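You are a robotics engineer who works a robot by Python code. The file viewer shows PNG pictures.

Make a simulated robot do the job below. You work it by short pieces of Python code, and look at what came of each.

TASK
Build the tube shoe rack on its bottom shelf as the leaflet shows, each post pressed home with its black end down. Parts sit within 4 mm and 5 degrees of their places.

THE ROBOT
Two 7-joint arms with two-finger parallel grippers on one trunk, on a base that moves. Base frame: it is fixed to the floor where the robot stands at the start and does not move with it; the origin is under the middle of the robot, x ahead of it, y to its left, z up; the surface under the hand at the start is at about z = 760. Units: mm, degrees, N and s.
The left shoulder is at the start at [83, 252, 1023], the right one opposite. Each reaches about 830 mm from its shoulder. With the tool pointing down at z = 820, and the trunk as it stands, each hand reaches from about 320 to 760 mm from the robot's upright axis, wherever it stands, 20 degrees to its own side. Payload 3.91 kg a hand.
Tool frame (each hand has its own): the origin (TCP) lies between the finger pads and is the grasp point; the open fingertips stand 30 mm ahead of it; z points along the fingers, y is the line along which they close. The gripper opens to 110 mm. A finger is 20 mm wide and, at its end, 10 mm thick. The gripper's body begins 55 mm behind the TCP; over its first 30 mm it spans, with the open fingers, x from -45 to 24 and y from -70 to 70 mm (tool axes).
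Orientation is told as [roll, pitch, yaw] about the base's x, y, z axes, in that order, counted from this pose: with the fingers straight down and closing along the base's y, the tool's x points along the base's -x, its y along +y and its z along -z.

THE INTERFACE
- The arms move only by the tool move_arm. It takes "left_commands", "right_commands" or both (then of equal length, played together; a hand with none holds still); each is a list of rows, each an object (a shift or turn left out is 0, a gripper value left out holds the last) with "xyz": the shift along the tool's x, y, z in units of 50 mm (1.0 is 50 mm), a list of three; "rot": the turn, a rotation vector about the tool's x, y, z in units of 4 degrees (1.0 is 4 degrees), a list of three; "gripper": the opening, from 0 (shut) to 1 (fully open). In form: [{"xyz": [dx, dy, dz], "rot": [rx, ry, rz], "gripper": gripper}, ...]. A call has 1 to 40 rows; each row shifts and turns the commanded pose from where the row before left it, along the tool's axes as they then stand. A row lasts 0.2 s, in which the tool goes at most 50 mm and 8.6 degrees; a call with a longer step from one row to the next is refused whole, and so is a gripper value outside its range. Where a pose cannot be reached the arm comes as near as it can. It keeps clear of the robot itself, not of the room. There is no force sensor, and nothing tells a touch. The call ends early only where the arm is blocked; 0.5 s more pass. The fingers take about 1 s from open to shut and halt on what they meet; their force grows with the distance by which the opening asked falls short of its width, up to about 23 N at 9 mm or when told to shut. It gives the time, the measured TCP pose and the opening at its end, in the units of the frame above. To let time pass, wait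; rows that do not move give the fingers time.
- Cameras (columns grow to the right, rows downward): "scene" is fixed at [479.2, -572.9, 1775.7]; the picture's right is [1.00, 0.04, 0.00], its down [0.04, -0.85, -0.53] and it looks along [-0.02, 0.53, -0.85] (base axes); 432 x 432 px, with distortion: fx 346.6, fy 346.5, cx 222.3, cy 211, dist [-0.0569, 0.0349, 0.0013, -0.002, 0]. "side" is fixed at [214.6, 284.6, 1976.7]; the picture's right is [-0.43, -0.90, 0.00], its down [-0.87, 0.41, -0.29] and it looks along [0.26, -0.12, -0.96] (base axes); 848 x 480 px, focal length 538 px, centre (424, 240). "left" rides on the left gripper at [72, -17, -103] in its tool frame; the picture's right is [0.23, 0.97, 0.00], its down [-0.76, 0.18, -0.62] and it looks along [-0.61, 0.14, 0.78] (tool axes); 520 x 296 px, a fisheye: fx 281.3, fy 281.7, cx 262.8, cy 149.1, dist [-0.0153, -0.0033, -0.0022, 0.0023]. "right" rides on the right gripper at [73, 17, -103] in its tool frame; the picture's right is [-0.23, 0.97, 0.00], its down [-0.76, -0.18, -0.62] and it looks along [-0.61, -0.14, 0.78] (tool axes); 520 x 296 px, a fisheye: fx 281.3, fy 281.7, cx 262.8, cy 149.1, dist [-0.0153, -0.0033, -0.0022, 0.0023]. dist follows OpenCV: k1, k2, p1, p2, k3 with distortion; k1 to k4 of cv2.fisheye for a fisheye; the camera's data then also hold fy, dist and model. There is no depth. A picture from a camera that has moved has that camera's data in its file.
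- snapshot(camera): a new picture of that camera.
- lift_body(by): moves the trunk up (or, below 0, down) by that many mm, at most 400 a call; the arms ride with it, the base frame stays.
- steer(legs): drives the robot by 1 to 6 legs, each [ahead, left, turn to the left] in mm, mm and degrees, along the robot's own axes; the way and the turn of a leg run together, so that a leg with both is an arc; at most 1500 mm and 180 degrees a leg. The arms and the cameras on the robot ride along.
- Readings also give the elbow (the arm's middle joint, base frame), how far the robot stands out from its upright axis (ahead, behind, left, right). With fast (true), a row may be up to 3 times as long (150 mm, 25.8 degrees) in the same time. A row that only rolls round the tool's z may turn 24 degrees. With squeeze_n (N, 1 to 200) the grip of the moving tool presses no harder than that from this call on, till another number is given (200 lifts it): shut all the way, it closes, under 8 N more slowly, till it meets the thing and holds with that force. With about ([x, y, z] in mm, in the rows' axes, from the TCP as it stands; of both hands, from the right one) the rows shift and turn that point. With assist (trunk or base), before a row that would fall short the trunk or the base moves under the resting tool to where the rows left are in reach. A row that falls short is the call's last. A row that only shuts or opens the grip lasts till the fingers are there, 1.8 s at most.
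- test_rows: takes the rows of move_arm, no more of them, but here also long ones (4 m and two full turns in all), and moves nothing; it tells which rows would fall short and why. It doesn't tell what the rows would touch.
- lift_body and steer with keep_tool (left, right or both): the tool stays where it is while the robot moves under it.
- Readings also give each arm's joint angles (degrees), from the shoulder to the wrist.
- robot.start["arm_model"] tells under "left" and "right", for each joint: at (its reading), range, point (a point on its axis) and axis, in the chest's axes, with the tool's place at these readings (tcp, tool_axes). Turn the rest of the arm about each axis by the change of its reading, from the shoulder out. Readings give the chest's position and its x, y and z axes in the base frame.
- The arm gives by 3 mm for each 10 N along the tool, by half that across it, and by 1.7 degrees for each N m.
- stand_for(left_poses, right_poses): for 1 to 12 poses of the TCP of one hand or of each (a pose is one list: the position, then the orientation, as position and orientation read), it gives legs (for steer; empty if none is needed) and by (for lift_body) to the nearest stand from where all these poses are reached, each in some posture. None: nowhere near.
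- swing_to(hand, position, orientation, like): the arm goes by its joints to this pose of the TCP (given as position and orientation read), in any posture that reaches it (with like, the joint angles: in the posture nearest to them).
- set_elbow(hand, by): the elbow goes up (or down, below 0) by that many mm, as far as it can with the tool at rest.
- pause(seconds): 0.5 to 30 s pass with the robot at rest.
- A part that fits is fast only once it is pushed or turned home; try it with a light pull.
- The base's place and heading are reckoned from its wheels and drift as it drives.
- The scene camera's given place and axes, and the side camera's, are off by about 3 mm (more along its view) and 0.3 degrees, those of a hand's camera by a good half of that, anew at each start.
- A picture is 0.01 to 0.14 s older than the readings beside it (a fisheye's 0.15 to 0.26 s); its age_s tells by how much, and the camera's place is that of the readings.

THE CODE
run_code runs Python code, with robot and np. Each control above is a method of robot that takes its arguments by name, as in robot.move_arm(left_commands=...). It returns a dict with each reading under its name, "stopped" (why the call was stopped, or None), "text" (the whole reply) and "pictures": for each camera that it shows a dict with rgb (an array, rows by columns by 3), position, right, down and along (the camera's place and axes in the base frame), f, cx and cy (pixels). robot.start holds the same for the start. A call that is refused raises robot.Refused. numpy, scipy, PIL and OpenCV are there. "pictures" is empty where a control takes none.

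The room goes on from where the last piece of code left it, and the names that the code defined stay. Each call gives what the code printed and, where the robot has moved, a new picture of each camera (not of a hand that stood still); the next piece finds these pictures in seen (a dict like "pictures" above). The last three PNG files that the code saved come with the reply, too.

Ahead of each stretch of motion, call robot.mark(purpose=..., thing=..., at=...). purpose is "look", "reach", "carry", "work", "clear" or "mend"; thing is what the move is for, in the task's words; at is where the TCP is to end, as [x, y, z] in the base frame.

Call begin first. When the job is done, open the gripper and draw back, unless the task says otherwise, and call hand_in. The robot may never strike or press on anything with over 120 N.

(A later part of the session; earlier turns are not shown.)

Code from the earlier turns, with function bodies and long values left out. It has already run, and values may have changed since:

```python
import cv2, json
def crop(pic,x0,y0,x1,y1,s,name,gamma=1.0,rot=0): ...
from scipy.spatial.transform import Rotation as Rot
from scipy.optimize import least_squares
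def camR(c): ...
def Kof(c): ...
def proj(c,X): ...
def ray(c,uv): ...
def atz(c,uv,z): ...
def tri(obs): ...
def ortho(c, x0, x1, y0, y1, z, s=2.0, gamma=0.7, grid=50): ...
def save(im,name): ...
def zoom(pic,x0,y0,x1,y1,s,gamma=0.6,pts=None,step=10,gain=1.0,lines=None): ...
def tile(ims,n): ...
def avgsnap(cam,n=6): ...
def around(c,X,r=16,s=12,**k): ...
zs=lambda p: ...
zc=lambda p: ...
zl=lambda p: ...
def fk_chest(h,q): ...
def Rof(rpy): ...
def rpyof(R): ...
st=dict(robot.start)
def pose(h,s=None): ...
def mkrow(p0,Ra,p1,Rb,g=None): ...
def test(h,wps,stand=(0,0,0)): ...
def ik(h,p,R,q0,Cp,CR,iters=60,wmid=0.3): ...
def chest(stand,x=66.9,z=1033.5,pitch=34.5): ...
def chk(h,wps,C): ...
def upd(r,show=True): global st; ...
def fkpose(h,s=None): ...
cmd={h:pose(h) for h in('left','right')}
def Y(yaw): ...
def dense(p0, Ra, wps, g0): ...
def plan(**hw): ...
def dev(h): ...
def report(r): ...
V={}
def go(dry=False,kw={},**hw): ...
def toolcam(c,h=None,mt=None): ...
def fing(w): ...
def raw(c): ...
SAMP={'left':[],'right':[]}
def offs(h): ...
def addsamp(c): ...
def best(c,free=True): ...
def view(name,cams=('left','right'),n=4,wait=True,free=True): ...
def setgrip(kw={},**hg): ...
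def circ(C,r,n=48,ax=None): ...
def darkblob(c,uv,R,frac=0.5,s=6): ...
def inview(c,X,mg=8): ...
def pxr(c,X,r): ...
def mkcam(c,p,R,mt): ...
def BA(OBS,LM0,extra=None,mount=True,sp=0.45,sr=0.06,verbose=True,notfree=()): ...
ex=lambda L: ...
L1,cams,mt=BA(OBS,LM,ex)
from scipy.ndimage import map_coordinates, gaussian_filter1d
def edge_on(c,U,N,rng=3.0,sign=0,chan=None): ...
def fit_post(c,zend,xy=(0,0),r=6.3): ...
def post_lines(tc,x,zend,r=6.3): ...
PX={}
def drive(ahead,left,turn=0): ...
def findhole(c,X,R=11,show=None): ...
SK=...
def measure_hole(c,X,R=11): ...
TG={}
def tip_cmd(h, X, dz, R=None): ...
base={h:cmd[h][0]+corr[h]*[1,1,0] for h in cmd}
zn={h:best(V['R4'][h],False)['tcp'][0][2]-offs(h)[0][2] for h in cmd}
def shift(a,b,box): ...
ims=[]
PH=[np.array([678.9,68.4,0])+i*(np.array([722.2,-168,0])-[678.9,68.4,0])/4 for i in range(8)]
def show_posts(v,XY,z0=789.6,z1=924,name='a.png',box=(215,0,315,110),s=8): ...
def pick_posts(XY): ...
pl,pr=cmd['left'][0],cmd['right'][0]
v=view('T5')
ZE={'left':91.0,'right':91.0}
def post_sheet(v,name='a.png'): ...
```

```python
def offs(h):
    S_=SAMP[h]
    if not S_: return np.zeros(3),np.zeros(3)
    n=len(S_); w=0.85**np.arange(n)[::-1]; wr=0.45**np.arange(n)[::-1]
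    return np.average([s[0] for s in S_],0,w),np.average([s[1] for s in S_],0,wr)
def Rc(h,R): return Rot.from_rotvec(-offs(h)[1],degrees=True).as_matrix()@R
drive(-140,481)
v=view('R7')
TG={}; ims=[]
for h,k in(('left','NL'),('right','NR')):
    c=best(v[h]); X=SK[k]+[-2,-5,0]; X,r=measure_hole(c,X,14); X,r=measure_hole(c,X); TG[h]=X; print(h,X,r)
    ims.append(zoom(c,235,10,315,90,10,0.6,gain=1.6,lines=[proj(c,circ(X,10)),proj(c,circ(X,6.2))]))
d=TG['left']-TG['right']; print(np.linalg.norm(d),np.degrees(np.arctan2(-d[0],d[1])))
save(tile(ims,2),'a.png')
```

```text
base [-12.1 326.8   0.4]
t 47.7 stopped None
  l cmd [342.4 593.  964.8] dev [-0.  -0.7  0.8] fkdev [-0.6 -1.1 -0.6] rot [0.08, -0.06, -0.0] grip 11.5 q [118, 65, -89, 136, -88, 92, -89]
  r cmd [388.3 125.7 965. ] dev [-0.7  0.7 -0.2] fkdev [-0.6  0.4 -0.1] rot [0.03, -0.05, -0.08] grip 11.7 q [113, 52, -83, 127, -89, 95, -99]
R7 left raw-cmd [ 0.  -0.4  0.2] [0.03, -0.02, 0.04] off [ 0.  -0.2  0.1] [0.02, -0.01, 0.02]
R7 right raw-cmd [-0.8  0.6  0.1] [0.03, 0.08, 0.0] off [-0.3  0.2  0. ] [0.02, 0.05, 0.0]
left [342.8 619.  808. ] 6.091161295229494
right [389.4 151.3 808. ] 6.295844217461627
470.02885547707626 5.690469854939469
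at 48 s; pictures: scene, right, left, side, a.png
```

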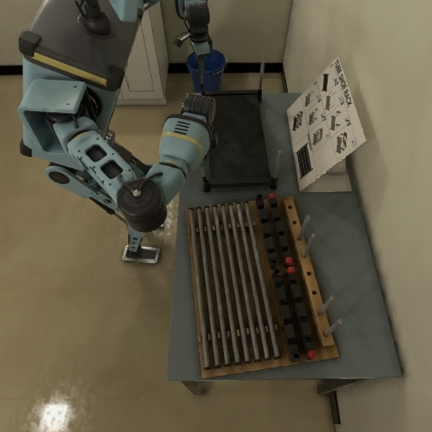

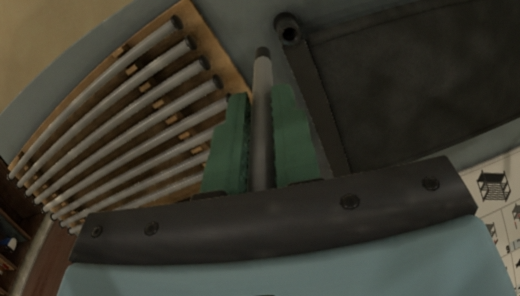

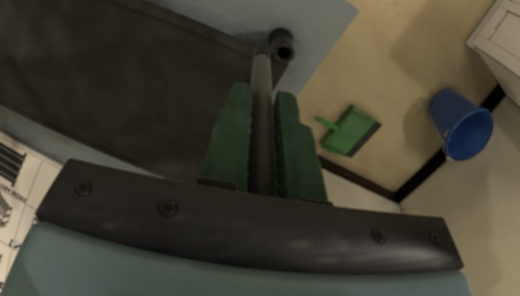

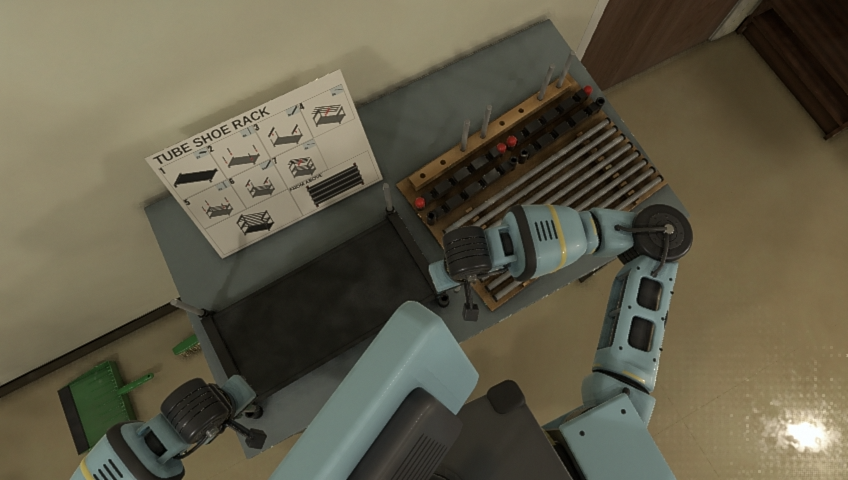

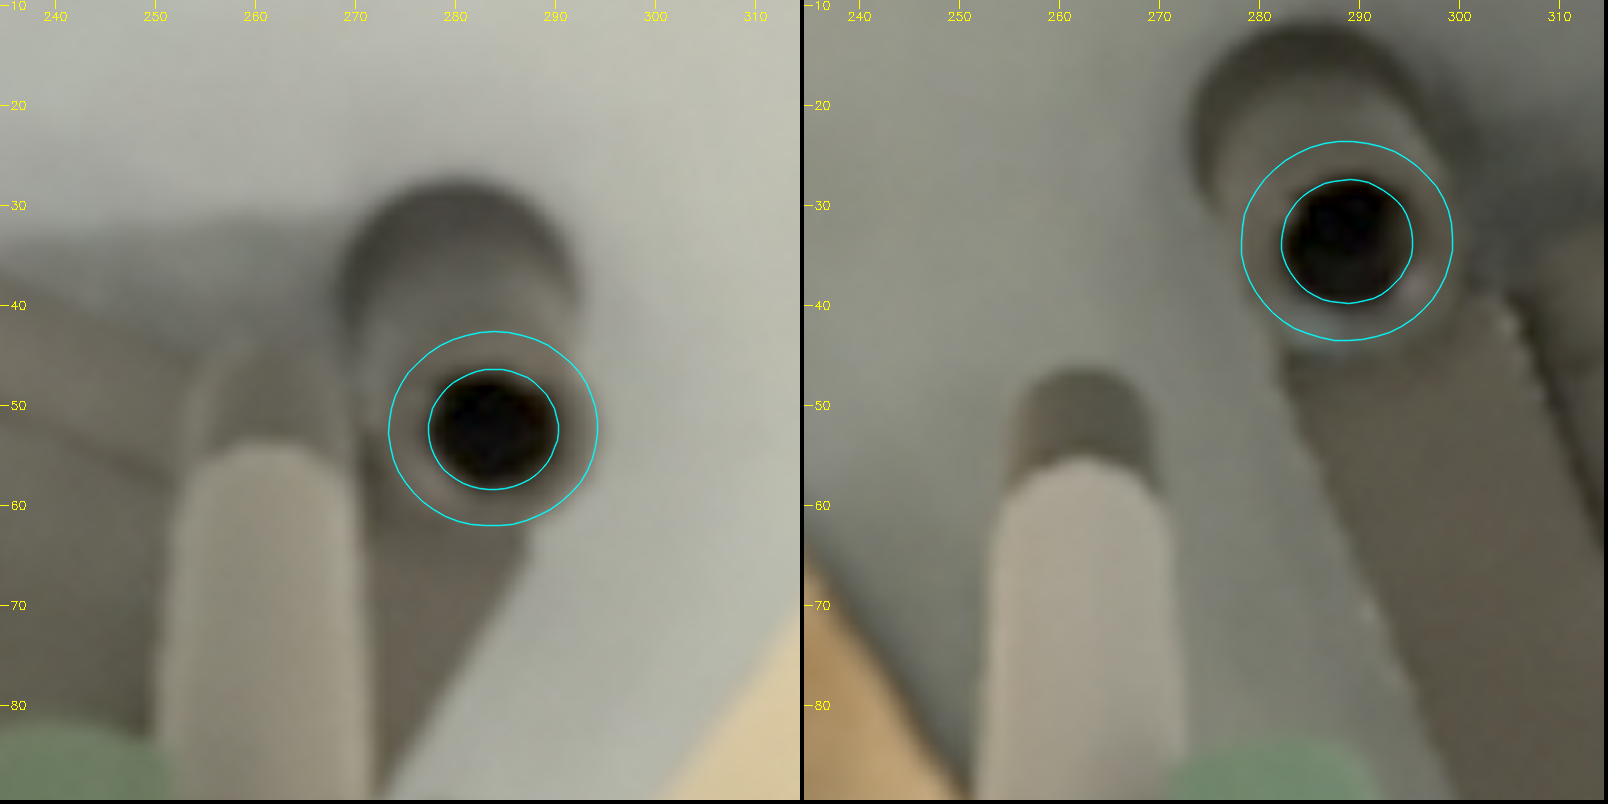

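```python
def tip_cmd(h,X,dz):
    R=cmd[h][1]; o,a=offs(h); Rt=Rot.from_rotvec(a,degrees=True).as_matrix()@R
    return np.array(X)+[0,0,dz]-Rt@np.array([PX[h][0],PX[h][1],118.0])-o
def seat_posts(TG,tag):
    go(**{h:[dict(p=tip_cmd(h,TG[h],20),v=120,r=12),dict(p=tip_cmd(h,TG[h],4),v=60,r=0),dict(p=tip_cmd(h,TG[h],-7),v=25)] for h in TG})
    assert all(dev(h)[0][2]-offs(h)[0][2]<3.2 for h in TG),'tip stands on the rim'
    robot.mark(purpose='work',thing='posts',at=[float(x) for x in tip_cmd('left',TG['left'],-21)])
    go(**{h:[dict(p=tip_cmd(h,TG[h],-18),v=35,r=0),dict(p=tip_cmd(h,TG[h],-30),v=18)] for h in TG})
    a=view(tag+'p',free=False); zn={h:raw(a[h])[0][2]-offs(h)[0][2] for h in TG}
    print('depth',{h:round(TG[h][2]+118-raw(a[h])[0][2],1) for h in TG})
    assert all(TG[h][2]+118-raw(a[h])[0][2]>18 for h in TG),'not deep enough'
    go(**{h:[dict(p=np.r_[cmd[h][0][:2],zn[h]+3],v=20)] for h in TG})
    b=view(tag+'q',free=False); ims=[]
    for h in TG:
        print(h,'rose',round(raw(b[h])[0][2]-raw(a[h])[0][2],1),'socket shift',shift(a[h],b[h],(240,36,284,70)))
        ims+=[zoom(c[h],235,25,290,85,8,0.6,gain=1.6) for c in(a,b)]
    save(tile(ims,4),'a.png'); return zn
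zn=seat_posts(TG,'R8')
```

```text
t 50.1 stopped None
  l cmd [343.2 619.  918.9] dev [-0.7  0.9 -1. ] fkdev [ 0.2 -0.8 -0.1] rot [0.08, -0.06, -0.0] grip 11.5 q [112, 70, -92, 136, -96, 87, -94]
  r cmd [390.  151.4 919. ] dev [ 0.6  0.7 -0.3] fkdev [-0.5  0.4 -0.5] rot [-0.07, 0.05, 0.12] grip 11.7 q [108, 47, -86, 126, -96, 91, -96]
t 51.8 stopped None
  l cmd [343.2 619.  895.9] dev [-0.3  0.1  7.8] fkdev [-0.4 -0.5  7. ] rot [-0.1, -0.44, 0.09] grip 12.2 q [109, 70, -93, 135, -99, 85, -94]
  r cmd [390.  151.4 896. ] dev [-0.7  0.5  8.3] fkdev [-0.9  0.2  7.3] rot [0.08, -0.56, 0.02] grip 11.9 q [106, 47, -87, 125, -99, 90, -96]
R8p left raw-cmd [-0.5 -0.1  7.3] [0.01, -0.43, 0.18] off [ 0.  -0.2  0.1] [0.02, -0.01, 0.02]
R8p right raw-cmd [-0.5  0.4  8.3] [-0.01, -0.37, 0.02] off [-0.3  0.2  0. ] [0.02, 0.05, 0.0]
depth {'left': np.float64(22.7), 'right': np.float64(21.7)}
t 53.4 stopped None
  l cmd [343.2 619.  906.2] dev [0.  0.6 0.2] fkdev [-0.8  0.3  0.5] rot [-0.12, 0.19, 0.2] grip 11.9 q [110, 70, -92, 135, -98, 86, -94]
  r cmd [390.  151.4 907.2] dev [-0.7 -0.8 -1.2] fkdev [-1.   0.8 -0.4] rot [-0.06, 0.15, 0.02] grip 11.7 q [106, 47, -87, 125, -98, 90, -96]
R8q left raw-cmd [-0.2  0.8 -0.5] [-0.13, 0.19, 0.17] off [ 0.  -0.2  0.1] [0.02, -0.01, 0.02]
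R8q right raw-cmd [-0.4  0.1 -0.1] [-0.01, 0.27, 0.04] off [-0.3  0.2  0. ] [0.02, 0.05, 0.0]
left rose 2.4 socket shift ([-0.14, 0.14], 0.997)
right rose 2.8 socket shift ([0.16, -0.08], 0.993)
at 54 s; pictures: scene, right, left, side, a.png
```

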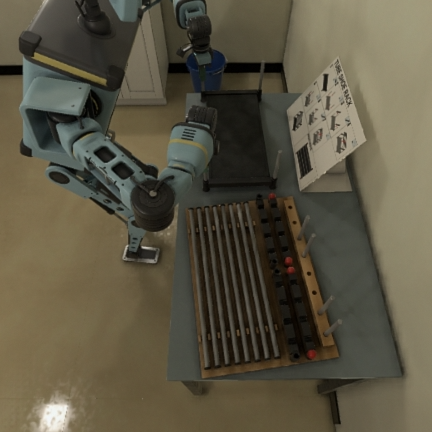

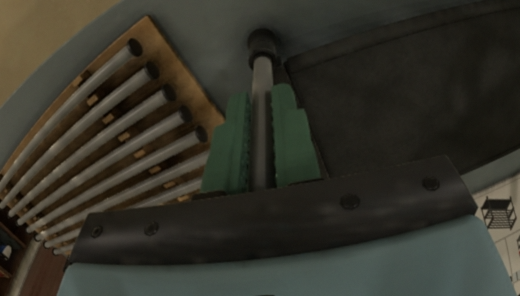

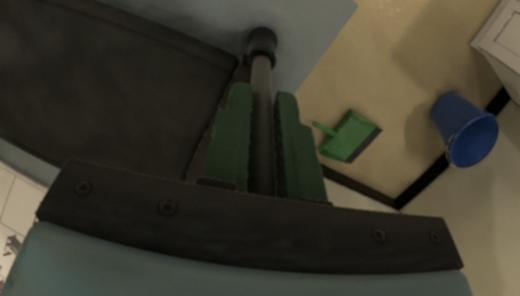

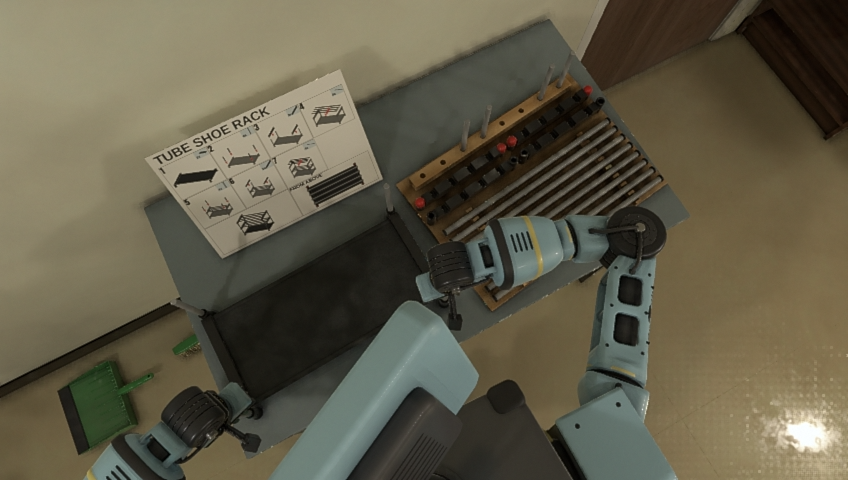

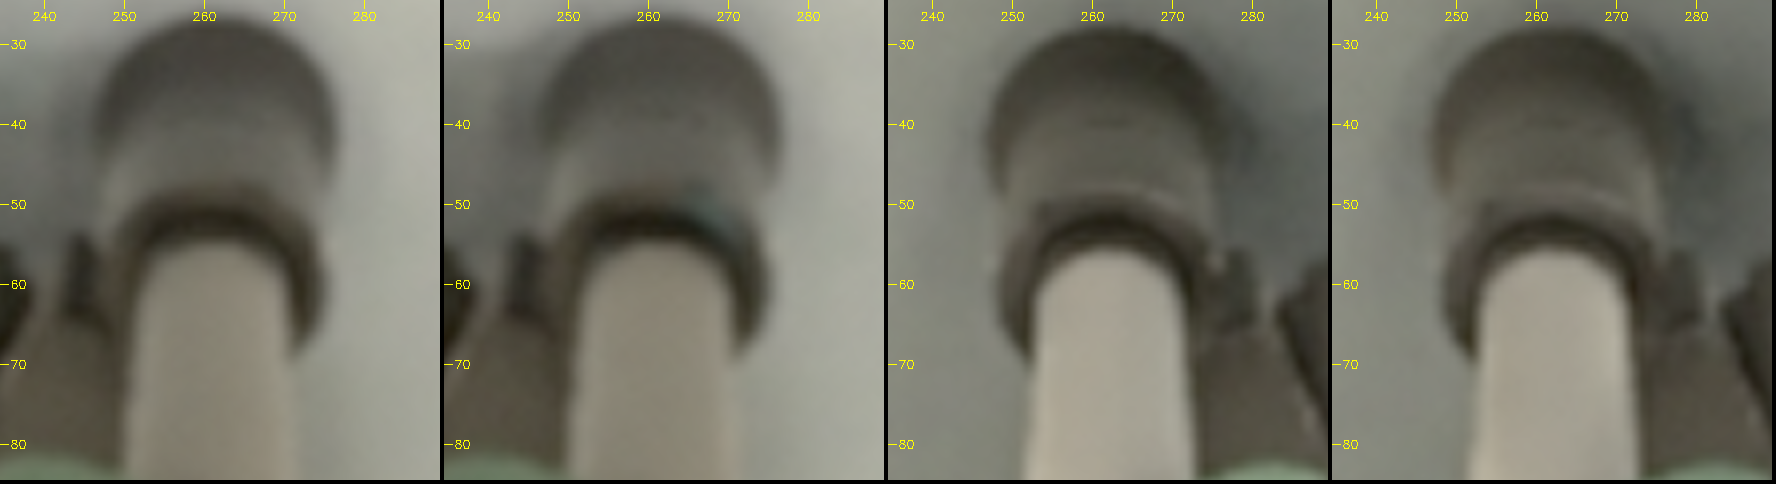

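```python
for h in TG: print(fit_post(V['R7'][h],91,(1,0),6.4),fit_post(V['R8p'][h],91,(1,0),6.4))
def release_posts(zn,ztop):
    go(**{h:[dict(p=np.r_[cmd[h][0][:2],zn[h]-0.3],v=15)] for h in zn})
    robot.mark(purpose='clear',thing='posts',at=[float(cmd['left'][0][0]),float(cmd['left'][0][1]),ztop])
    setgrip(**{h:0.42 for h in zn})
    go(**{h:[dict(p=np.r_[cmd[h][0][:2],ztop],v=160)] for h in zn})
release_posts(zn,1005)
v=view('R9',cams=('left','right','side','scene'))
ims=[]
for h in TG:
    c=best(v[h]); ims.append(zoom(c,225,10,305,110,7,0.6,gain=1.5,lines=[proj(c,circ(TG[h],10)),proj(c,circ(TG[h]+[0,0,138],6.5))]))
save(tile(ims,2),'a.png')
```

```text
left post end [0.65, -0.22] rms 0.34
left post end [-0.13, 0.01] rms 0.25
[ 0.7 -0.2] [-0.1  0. ]
right post end [0.04, -0.16] rms 0.22
right post end [-0.07, -0.38] rms 0.11
[ 0.  -0.2] [-0.1 -0.4]
t 54.6 stopped None
  l cmd [343.2 619.  902.9] dev [-0.6  1.  -0.1] fkdev [-0.8  0.8  1.2] rot [-0.04, -0.31, -0.0] grip 11.9 q [109, 70, -92, 135, -99, 86, -94]
  r cmd [390.  151.4 903.9] dev [-1.2 -1.2  0.3] fkdev [-0.9  0.5  0.5] rot [-0.0, -0.35, 0.02] grip 11.8 q [106, 47, -87, 125, -99, 90, -96]
t 55.4 stopped None
  l cmd [343.2 619.  902.9] dev [-0.3  0.6  0.2] fkdev [-0.8  0.6 -0.1] rot [-0.15, 0.29, 0.1] grip 46.5 q [109, 70, -92, 135, -98, 86, -95]
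  r cmd [390.  151.4 903.9] dev [-0.9 -1.2  0.5] fkdev [-1.5  0.6  0.3] rot [0.06, 0.35, 0.12] grip 46.5 q [106, 47, -87, 125, -98, 90, -97]
t 57.0 stopped None
  l cmd [ 343.2  619.  1005. ] dev [ 0.  -0.1 -0.4] fkdev [-0.1 -0.4  0. ] rot [-0.06, 0.32, 0.1] grip 46.5 q [121, 69, -84, 135, -81, 96, -94]
  r cmd [ 390.   151.4 1005. ] dev [-1.7  1.7  0.6] fkdev [-2.1  2.  -0.1] rot [0.06, 0.35, 0.12] grip 46.5 q [116, 46, -80, 125, -84, 98, -95]
R9 left raw-cmd [ 0.4 -0.1 -0.6] [-0.14, 0.26, 0.1] off [ 0.1 -0.1 -0.2] [-0.07, 0.14, 0.07]
R9 right raw-cmd [-1.7  1.4 -0.5] [0.01, 0.28, 0.1] off [-0.8  0.6 -0.1] [0.02, 0.18, 0.06]
at 58 s; pictures: scene, right, left, side, a.png
```

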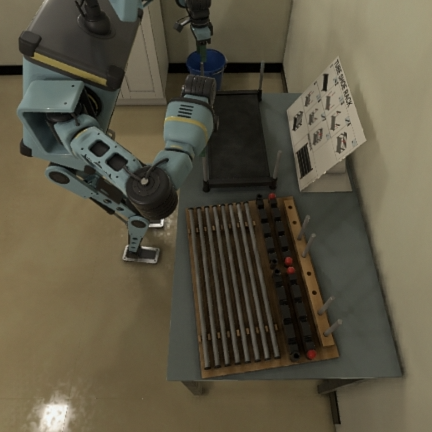

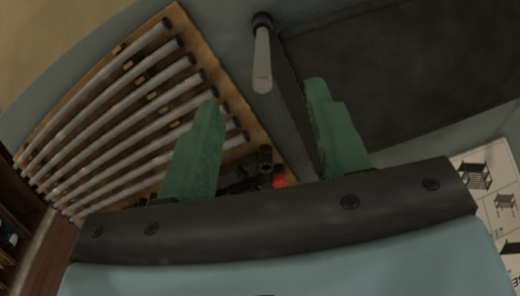

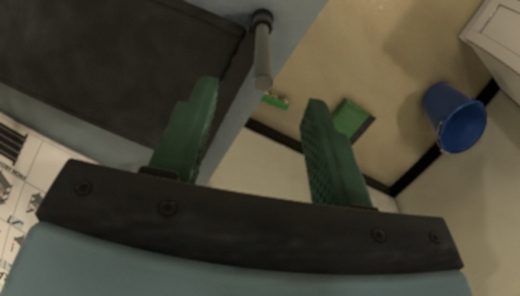

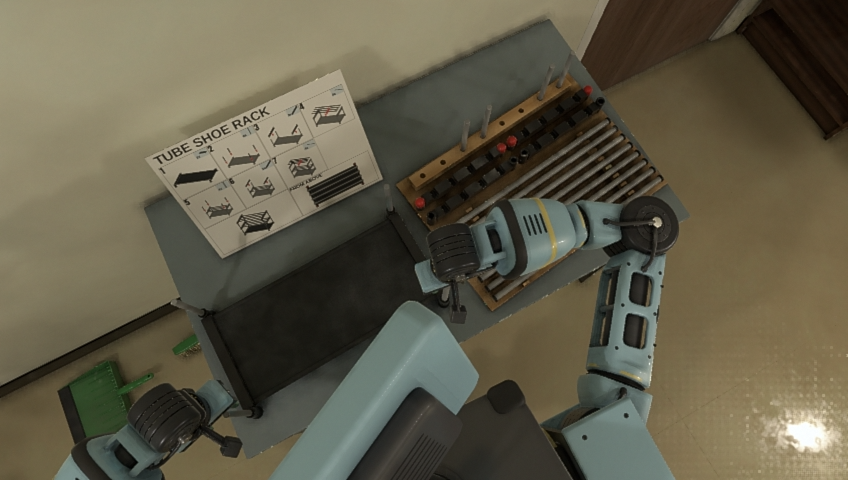

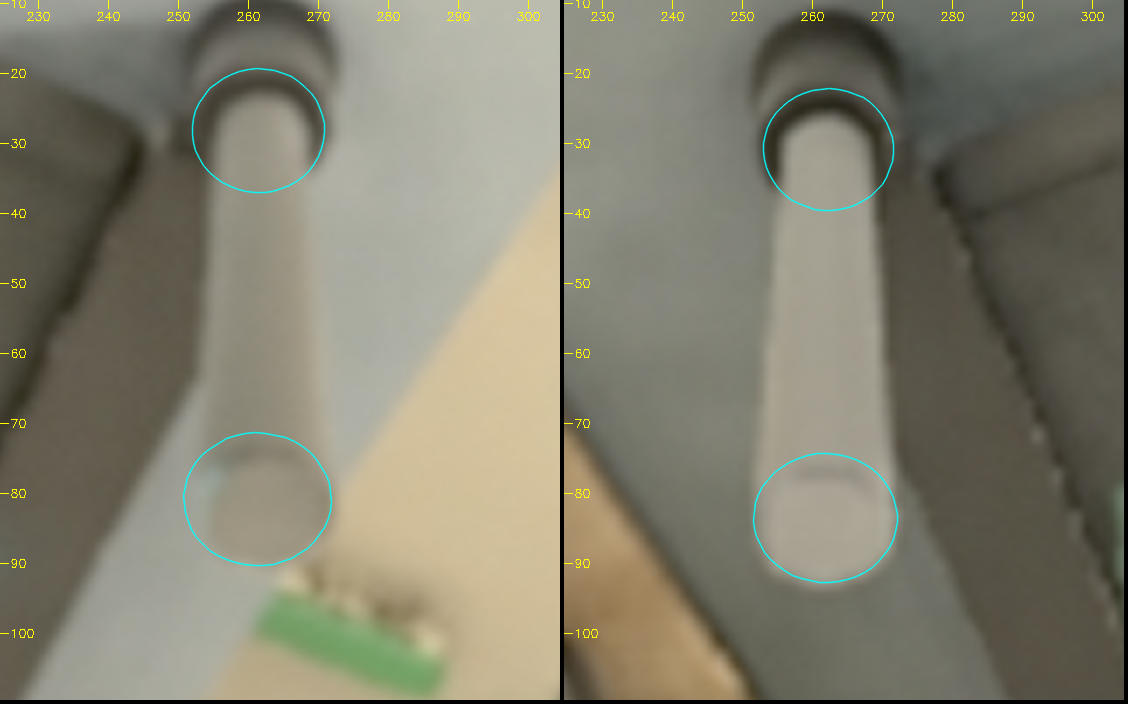

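```python
robot.mark(purpose='reach',thing='side rails',at=[594,-22,806])
drive(125,-478)
v=view('T6',cams=('left','right','side','scene'))
TL={k:L1[k].copy() for k in('mAL','mAR','mBL','mBR')}
for i in range(8): TL['h%d'%i]=PH[i]+[0,0,789.6]
for h in cmd:
    c=best(v[h]); save(zoom(c,0,0,520,200,3.5,0.5,step=20,gain=1.5,pts=proj(c,np.array(list(TL.values())))),h+'.png')
ims=[]
for k in SK:
    for cn in('side','scene'):
        X=SK[k]+[0,0,138]; ims.append(around(v[cn],X,r=12,s=10,pts=proj(v[cn],X)))
save(tile(ims,4),'a.png')
```

```text
base [ 118.1 -144.2    0.6]
t 62.5 stopped None
  l cmd [ 469.9  151.4 1004.8] dev [-0.3  0.2 -0. ] fkdev [0.3 0.3 0.5] rot [0.14, 0.12, 0.06] grip 46.5 q [121, 69, -84, 135, -81, 96, -94]
  r cmd [ 517.9 -315.3 1004.9] dev [-0.4 -0.1  0.2] fkdev [0.2 1.2 0.3] rot [0.04, 0.16, 0.09] grip 46.5 q [116, 46, -80, 125, -84, 98, -95]
T6 left raw-cmd [ 0.2  0.3 -0.6] [0.04, 0.08, 0.13] off [ 0.1  0.1 -0.2] [0.03, 0.05, 0.08]
T6 right raw-cmd [-0.6  0.4  0.1] [0.01, 0.12, 0.03] off [-0.2  0.2  0. ] [0.01, 0.07, 0.02]
at 63 s; pictures: scene, right, left, side, left.png, right.png, a.png
```

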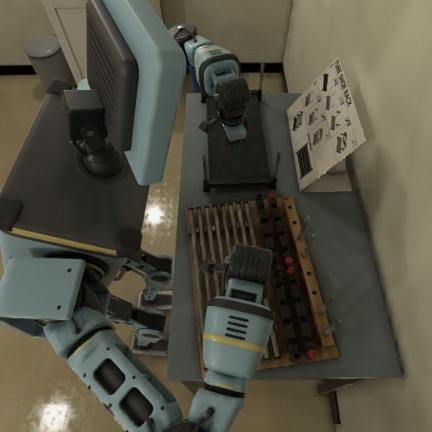

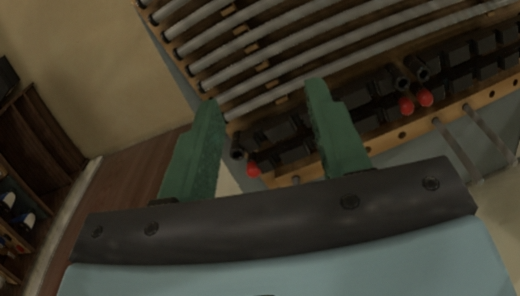

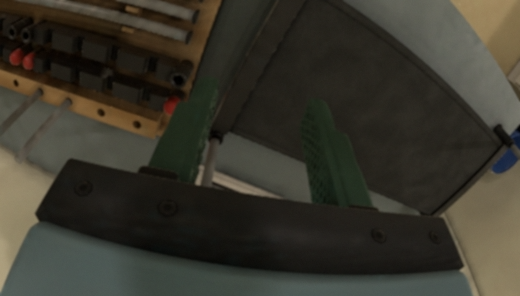

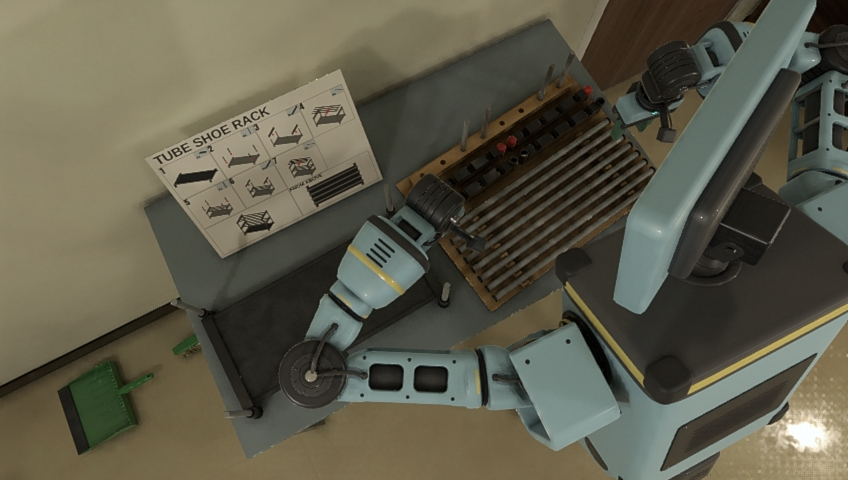

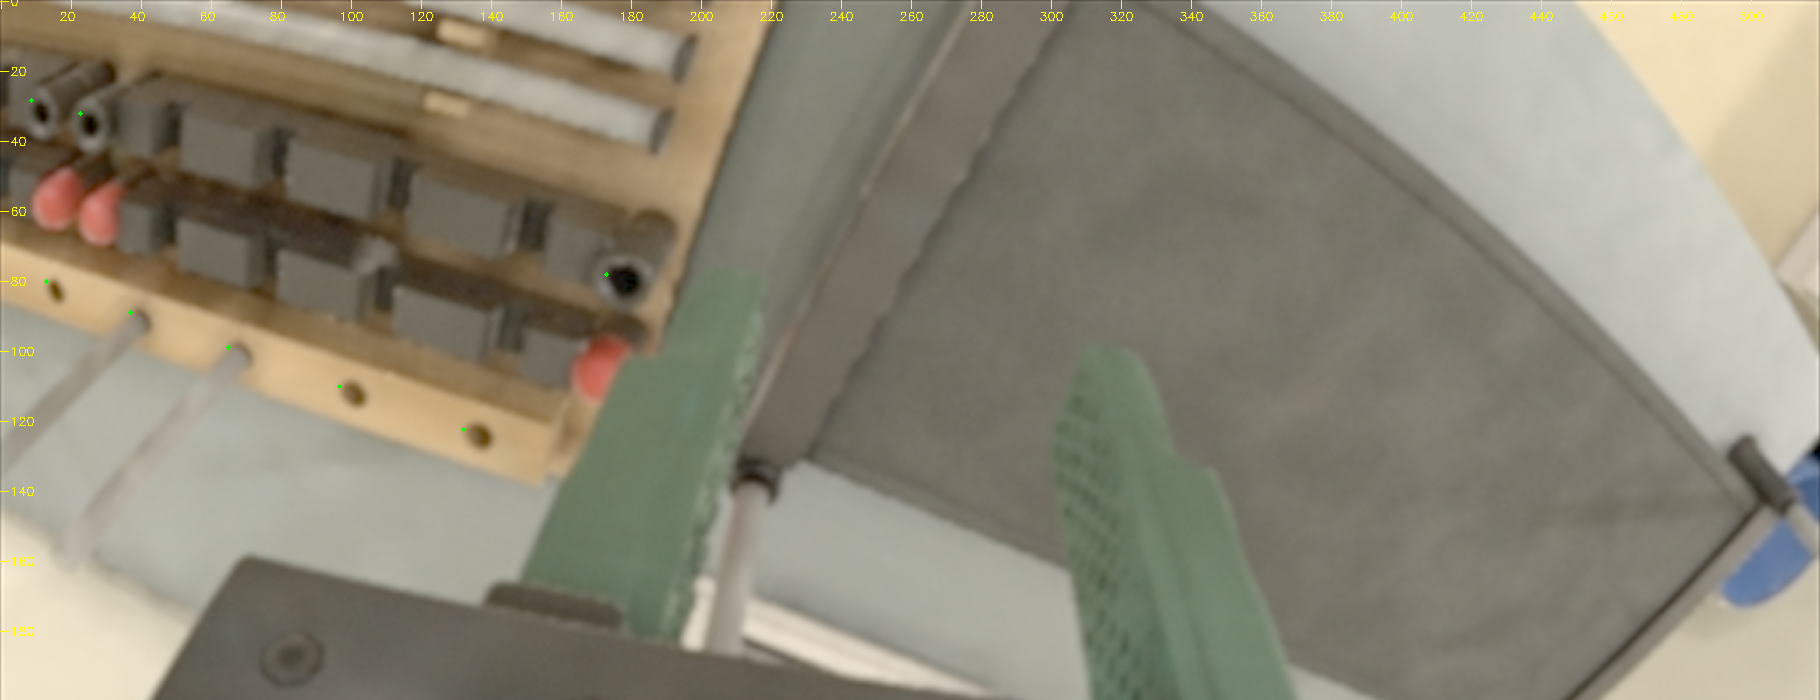

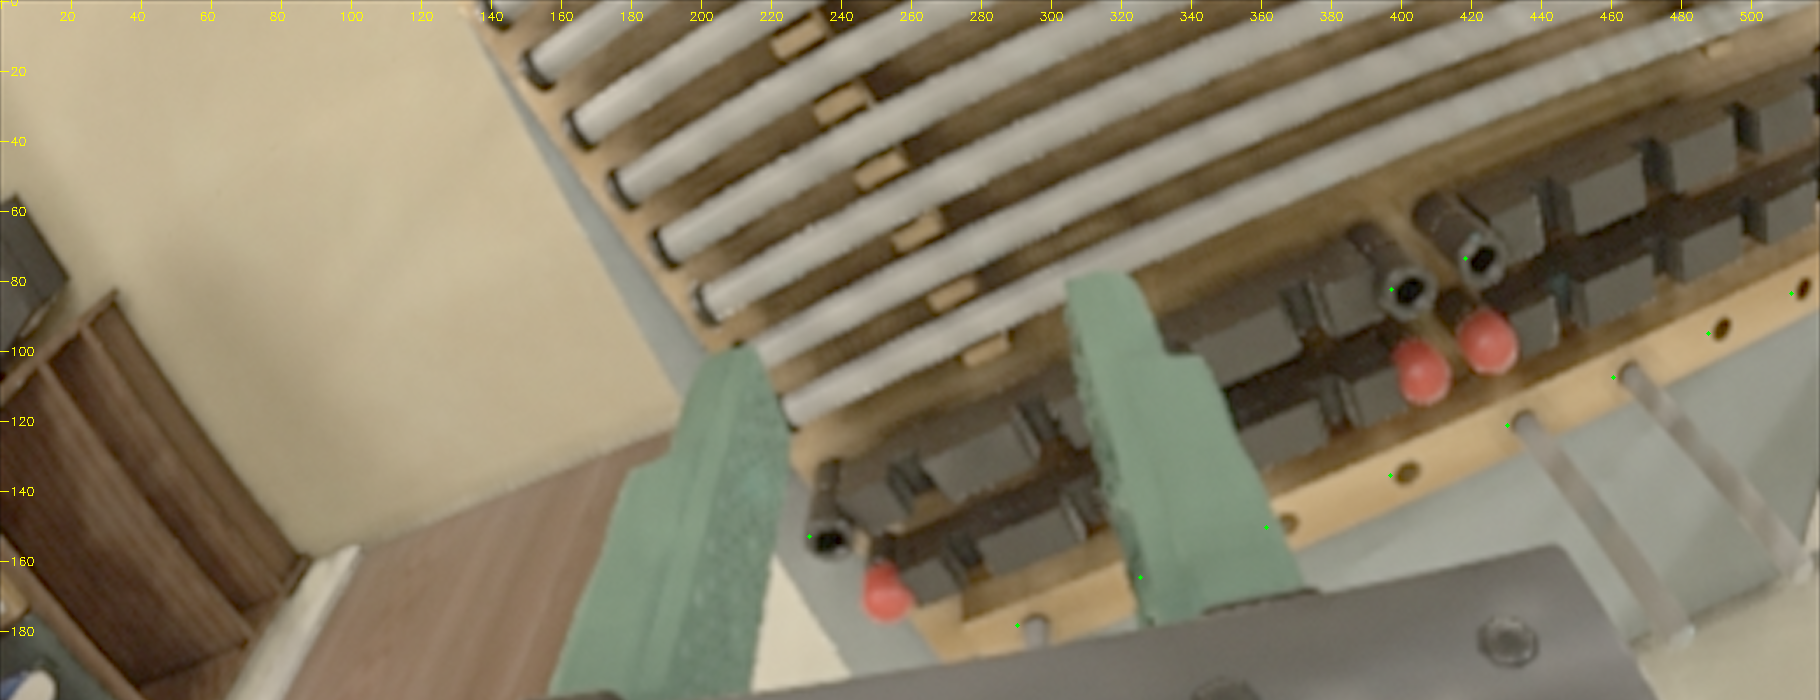

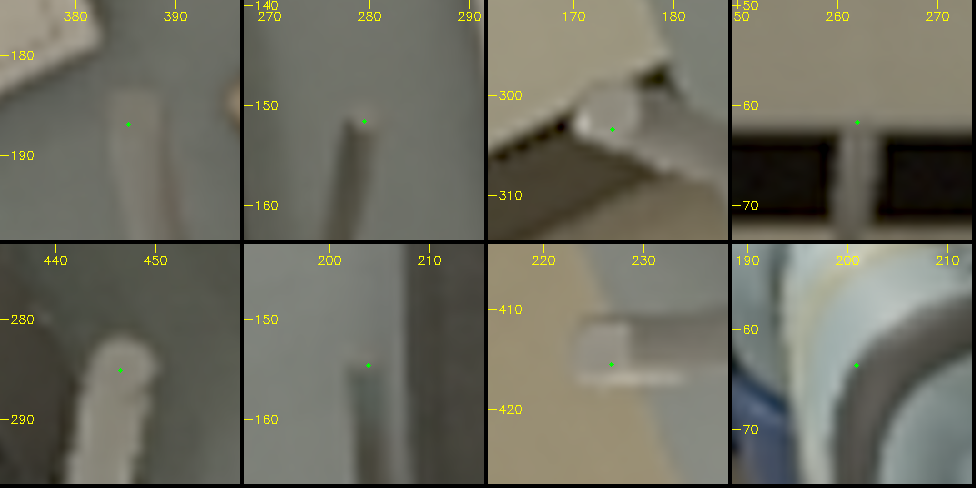

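```python
def tf(T,X):
    X=np.array(X,float); c,s=np.cos(np.radians(T[2])),np.sin(np.radians(T[2])); O=np.array([550.,0]); Z=X.copy()
    Z[...,0]=O[0]+c*(X[...,0]-O[0])-s*X[...,1]+T[0]; Z[...,1]=s*(X[...,0]-O[0])+c*X[...,1]+T[1]; return Z
def occluded(c,u):
    if u[1]>150+ (0.0 if c['hand']=='x' else 0): 
        lim=160+(u[0]-70)*0.15 if c['hand']=='left' else 160+(450-u[0])*0.15
        if u[1]>lim-6: return True
    im=c['rgb']; H,W=im.shape[:2]; x,y=int(u[0]),int(u[1]); p=im[max(y-6,0):y+7,max(x-6,0):x+7].reshape(-1,3)
    return np.mean((p[:,1]>p[:,0]*1.25)&(p[:,1]>p[:,2]*1.1)&(p[:,1]>15))>0.1
def locate(cams,LMs,T0=(0,0,0),rng=16,name=None):
    best_=(-1e9,None); gs=[np.log(cv2.GaussianBlur(c['rgb'].mean(2).astype(np.float32),(0,0),0.8)+6) for c in cams]
    A=np.array(list(LMs.values())); ring=circ([0,0,0],8.5,9)[:8]
    for dx in np.arange(-rng,rng+1,2.):
        for dy in np.arange(-rng,rng+1,2.):
            T=np.array(T0)+[dx,dy,0]; B=tf(T,A); sc_=0
            for c,g in zip(cams,gs):
                u=proj(c,B); ok=(u[:,0]>4)&(u[:,0]<515)&(u[:,1]>4)&(u[:,1]<170)
                ur=proj(c,(B[:,None]+ring[None]).reshape(-1,3)); m=map_coordinates(g,[ur[:,1],ur[:,0]],order=1,mode='nearest').reshape(len(B),8)
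                sc_+=(np.percentile(m,25,axis=1)-map_coordinates(g,[u[:,1],u[:,0]],order=1,mode='nearest'))[ok].sum()
            if sc_>best_[0]: best_=(sc_,T)
    T=best_[1]
    for it in range(2):
        ob=[]
        for c in cams:
            for k,X in LMs.items():
                Xt=tf(T,X)
                if not inview(c,Xt,6) or occluded(c,proj(c,Xt)[0]): continue
                uv,r=findhole(c,Xt)
                if 3.5<r<7.5: ob.append((c,k,uv,r))
        s=least_squares(lambda T:np.concatenate([proj(c,tf(T,LMs[k]))[0]-uv for c,k,uv,r in ob]+[[(T[2]-T0[2])/2]]),T,loss='soft_l1',f_scale=0.4); T=s.x
    print('T',np.round(T,2).tolist(),[(c['hand'][0],k,np.round(s.fun[2*i:2*i+2],1).tolist()) for i,(c,k,uv,r) in enumerate(ob)])
    return T,ob
empty=[0,1,4,5]
LMs={k:TL[k] for k in ['mAL','mAR','mBL','mBR']+['h%d'%i for i in empty]}
Tt,ob=locate([best(v[h]) for h in cmd],LMs)
for h in cmd: locate([best(v[h])],LMs,Tt,2)
```

```text
T [0.18, 6.38, 0.67] [('l', 'mAL', [-0.1, -0.1]), ('l', 'mAR', [0.1, -0.4]), ('l', 'mBL', [-0.1, -0.5]), ('l', 'h0', [0.0, 0.2]), ('l', 'h1', [0.2, 0.3]), ('l', 'h4', [0.3, 0.2]), ('r', 'mAR', [-0.2, -0.2]), ('r', 'mBL', [-0.2, -0.2]), ('r', 'mBR', [0.7, -0.1]), ('r', 'h1', [-0.5, 0.4]), ('r', 'h4', [0.1, 0.5])]
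T [0.3, 6.26, 0.7] [('l', 'mAL', [-0.2, -0.1]), ('l', 'mAR', [0.0, -0.3]), ('l', 'mBL', [-0.1, -0.4]), ('l', 'h0', [-0.0, 0.2]), ('l', 'h1', [0.1, 0.3]), ('l', 'h4', [0.3, 0.3])]
T [-0.12, 6.36, 0.72] [('r', 'mAR', [-0.2, -0.3]), ('r', 'mBL', [-0.2, -0.3]), ('r', 'mBR', [0.7, -0.0]), ('r', 'h1', [-0.4, 0.3]), ('r', 'h4', [0.1, 0.4])]
at 63 s; pictures: none, as the robot has not moved
```

```python
def rail_frame(a,b):
    d=a-b; return (a+b)/2,np.degrees(np.arctan2(d[1],d[0]))
RA,yA=rail_frame(tf(Tt,TL['mAL']),tf(Tt,TL['mAR'])); RB,yB=rail_frame(tf(Tt,TL['mBL']),tf(Tt,TL['mBR'])); print(RA,yA,RB,yB)
RG={'left':(RA,yA),'right':(RB,yB-180)}
go(**{h:[dict(p=np.r_[X[:2],925]+([-25,25,0] if h=='left' else [-20,-8,0]),R=Rc(h,Y(y+(-12 if h=='left' else 12))),r=40),dict(p=np.r_[X[:2],868]-offs(h)[0],R=Rc(h,Y(y)),g=0.34)] for h,(X,y) in RG.items()})
v=view('T7')
for h in cmd:
    c=best(v[h]); X,y=RG[h]; u=np.array([np.cos(np.radians(y)),np.sin(np.radians(y)),0]); n=np.array([-u[1],u[0],0]); X=np.r_[X[:2],800]
    save(zoom(c,140,0,400,190,6,0.5,step=20,gain=2.2,lines=[proj(c,[X+u*s+n*t for s in np.linspace(-110,110,20)]) for t in(-12,12)]+[proj(c,[X+u*s+n*t for t in(-12,12)]) for s in(-81,-27,0,27,81)]),h+'.png')
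```

```text
[594.1 -15.3 809.7] 100.7349204243846 [ 645.4 -282.6  809.7] 100.98199842493302
t 66.7 stopped None
  l cmd [594.  -15.4 868.2] dev [-0.7 -1.   0.1] fkdev [ 0.8 -0.7 -0.6] rot [-0.19, 0.11, 0.35] grip 38.4 q [107, 31, -93, 103, -99, 84, -8]
  r cmd [ 645.6 -282.7  868. ] dev [-0.9  0.1  0.9] fkdev [0.6 1.5 0.3] rot [-0.09, 0.05, 0.14] grip 37.8 q [105, 32, -88, 93, -100, 86, -39]
T7 left raw-cmd [-0.1 -1.2 -0.8] [-0.18, 0.1, 0.33] off [ 0.  -0.3 -0.4] [-0.09, 0.08, 0.23]
T7 right raw-cmd [-0.6  0.9  0.7] [-0.08, 0.05, 0.19] off [-0.3  0.4  0.2] [-0.04, 0.06, 0.12]
at 67 s; pictures: scene, right, left, side, left.png, right.png
```

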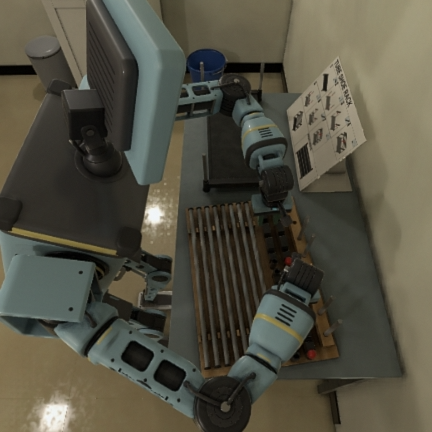

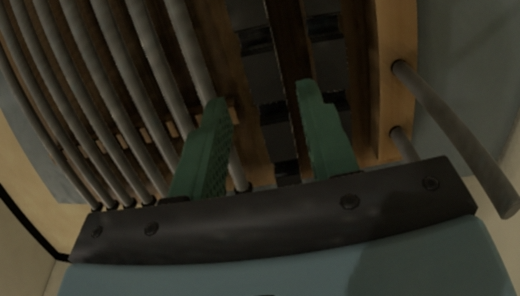

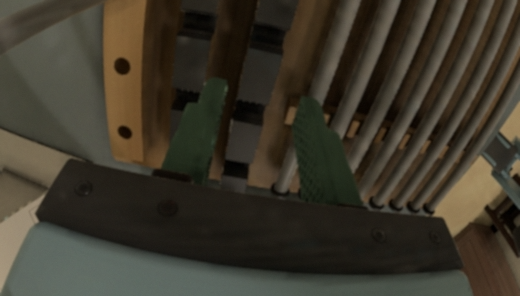

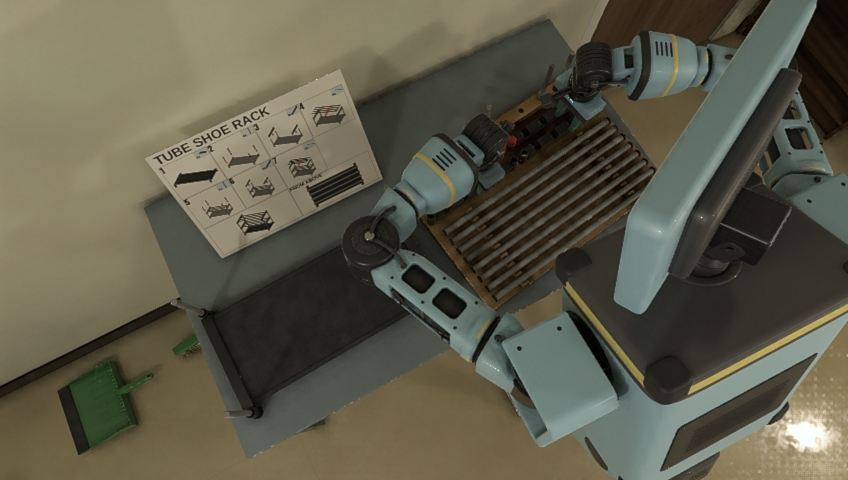

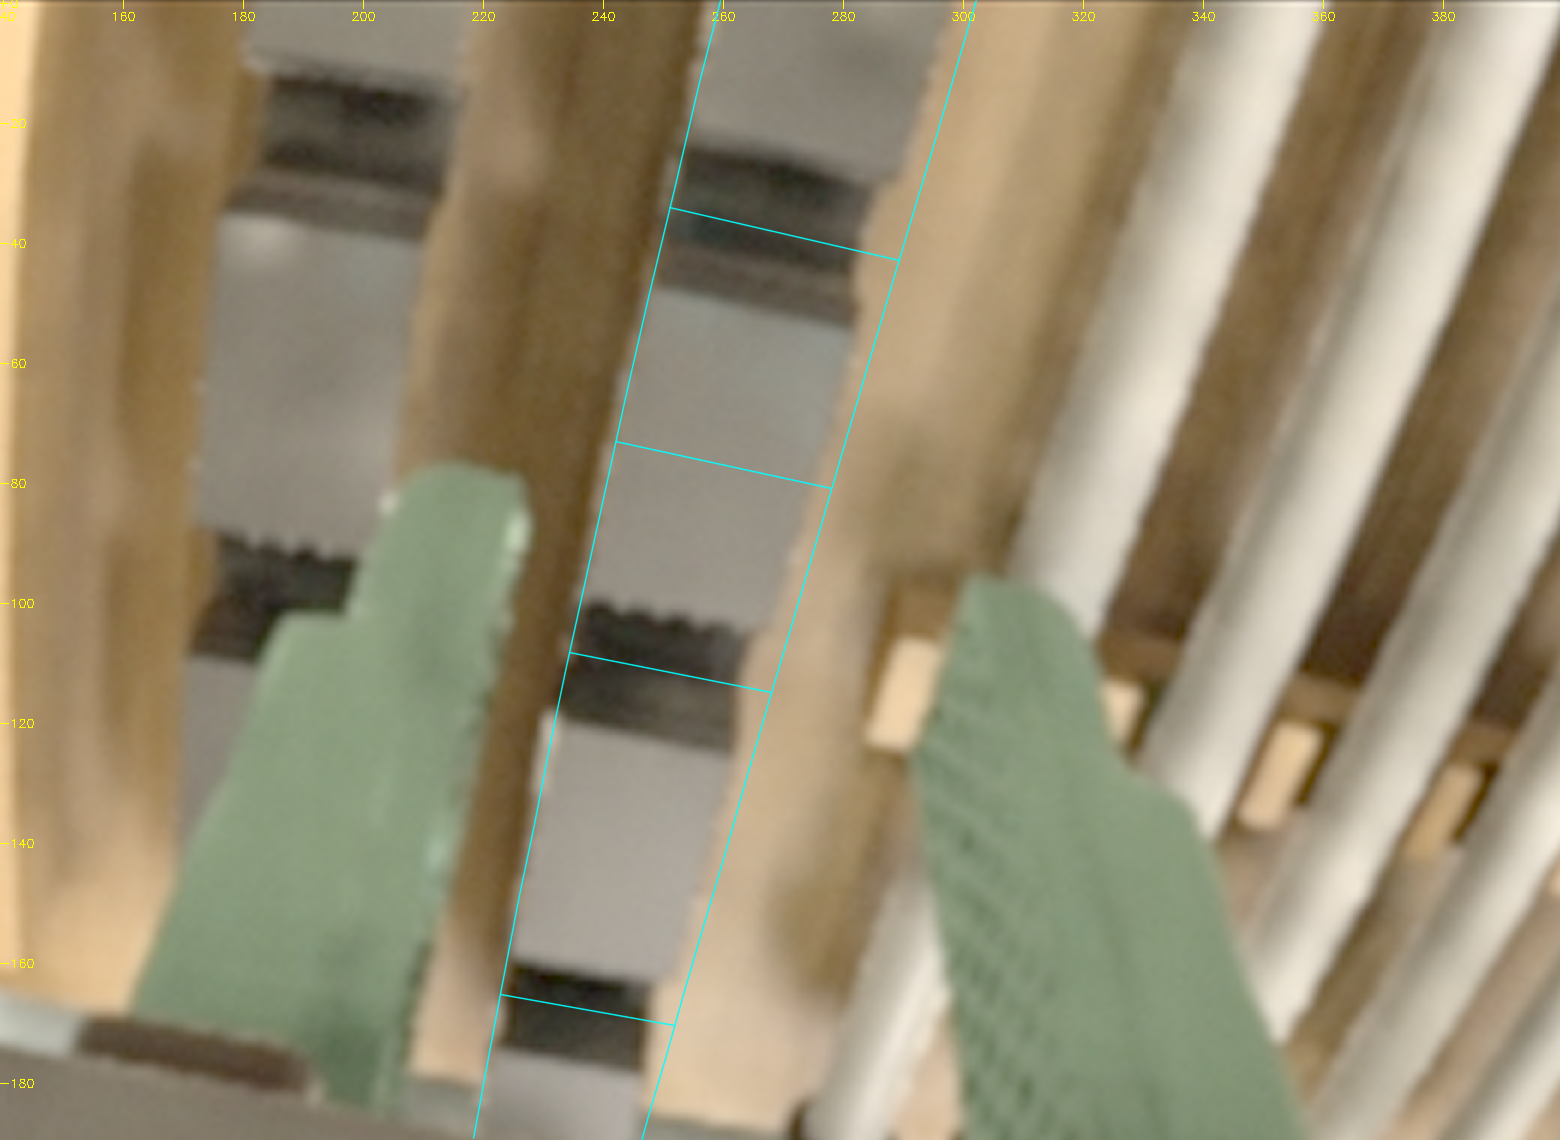

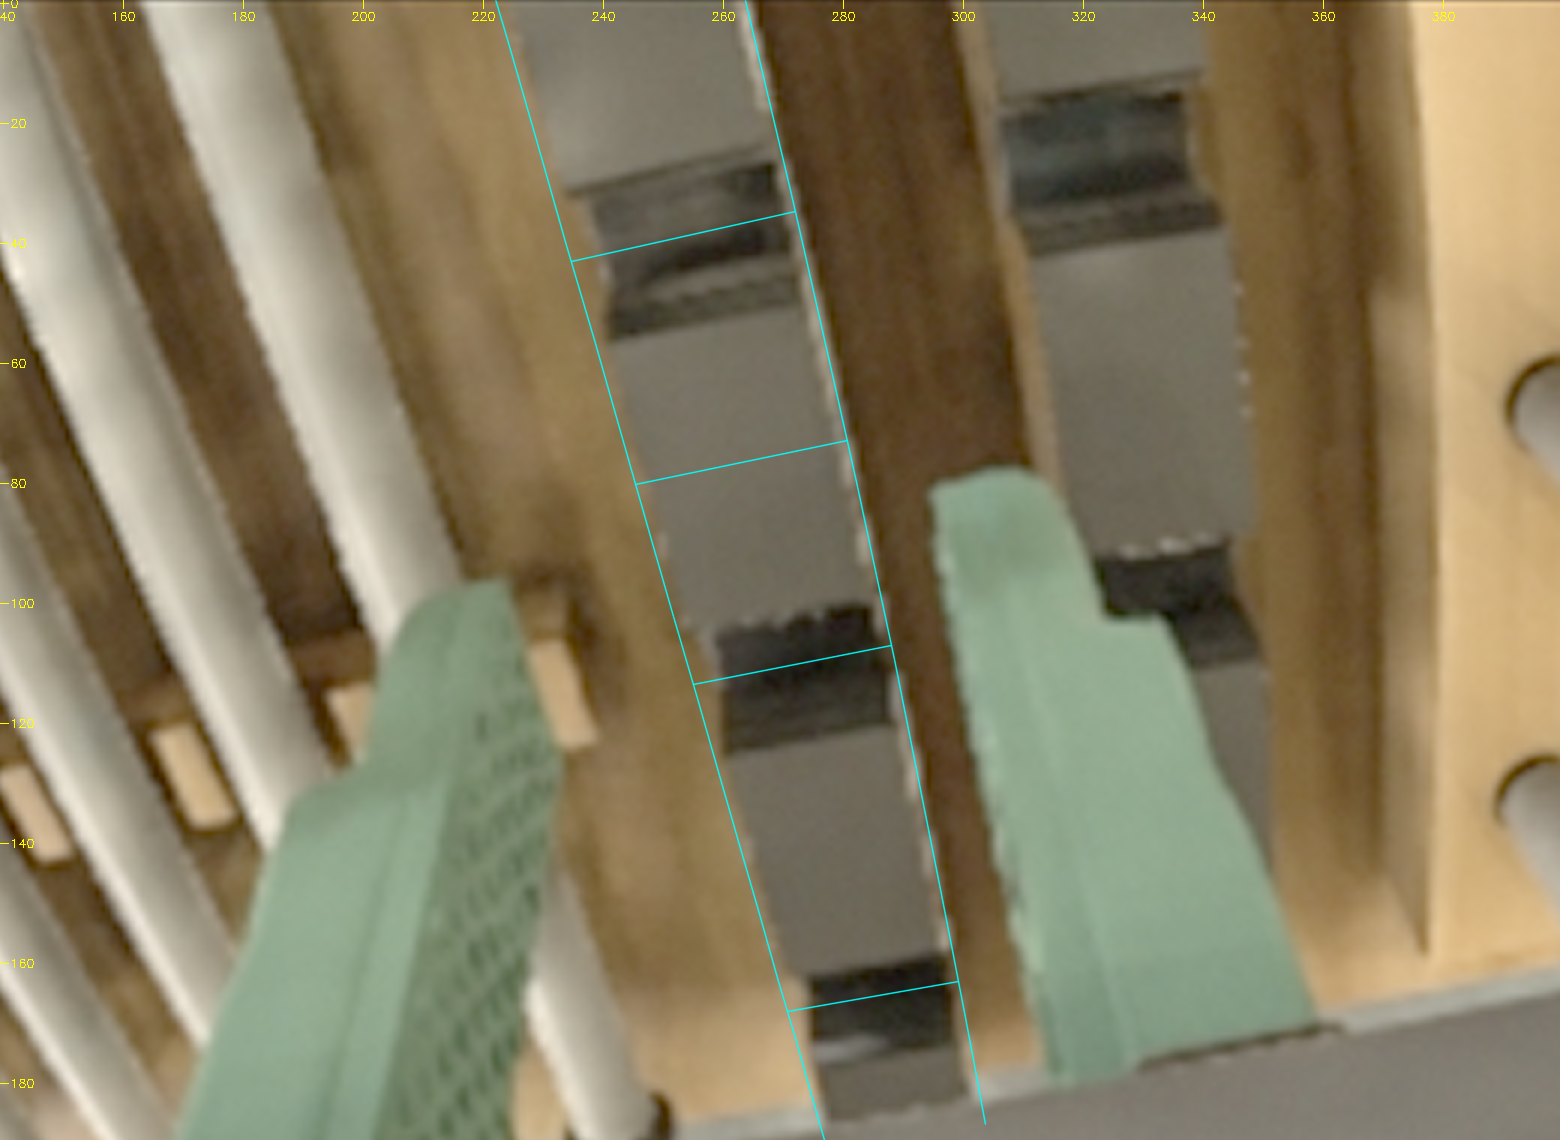

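```python
locate([best(v['left'])],LMs,Tt,2)
def rect(c,X,yaw,z,sl=(-130,130),tl=(-25,25),s=6,gamma=0.5,gain=2.2,ticks=True):
    u=np.array([np.cos(np.radians(yaw)),np.sin(np.radians(yaw)),0]); n=np.array([-u[1],u[0],0])
    a=np.arange(sl[0],sl[1]+1e-6,1/s); b=np.arange(tl[1],tl[0]-1e-6,-1/s); B,A=np.meshgrid(b,a,indexing='ij')
    W=np.r_[X[:2],z]+A.reshape(-1,1)*u+B.reshape(-1,1)*n; uv=proj(c,W).astype(np.float32)
    im=cv2.remap(c['rgb'].astype(np.float32),uv[:,0].reshape(A.shape),uv[:,1].reshape(A.shape),cv2.INTER_CUBIC)
    if not ticks: return im,a,b
    im=(255*np.clip(gain*im/255.,0,1)**gamma).astype(np.uint8).copy()
    for x in range(int(np.ceil(sl[0]/10)*10),int(sl[1])+1,10):
        r=int(round((x-sl[0])*s)); cv2.line(im,(r,0),(r,8),(255,255,0),1); cv2.putText(im,str(x),(r-10,20),0,0.4,(255,255,0),1)
    for y in range(int(np.ceil(tl[0]/10)*10),int(tl[1])+1,10):
        r=int(round((tl[1]-y)*s)); cv2.line(im,(0,r),(8,r),(255,255,0),1); cv2.putText(im,str(y),(10,r+4),0,0.4,(255,255,0),1)
    return im
ims=[rect(best(V['T7']['left']),RA,yA,803),rect(best(V['T6']['left']),RA,yA,803),rect(best(V['T0']['left']),(TL['mAL']+TL['mAR'])/2,100.07,803),
     rect(best(V['T7']['right']),RB,yB,803),rect(best(V['T6']['right']),RB,yB,803),rect(best(V['T3']['right']),(TL['mBL']+TL['mBR'])/2,100.3,803)]
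save(tile(ims,1),'a.png')
```

```text
T [0.56, 6.48, 0.64] [('l', 'h0', [0.0, -0.1]), ('l', 'h1', [-0.0, 0.1])]
at 67 s; pictures: a.png
```

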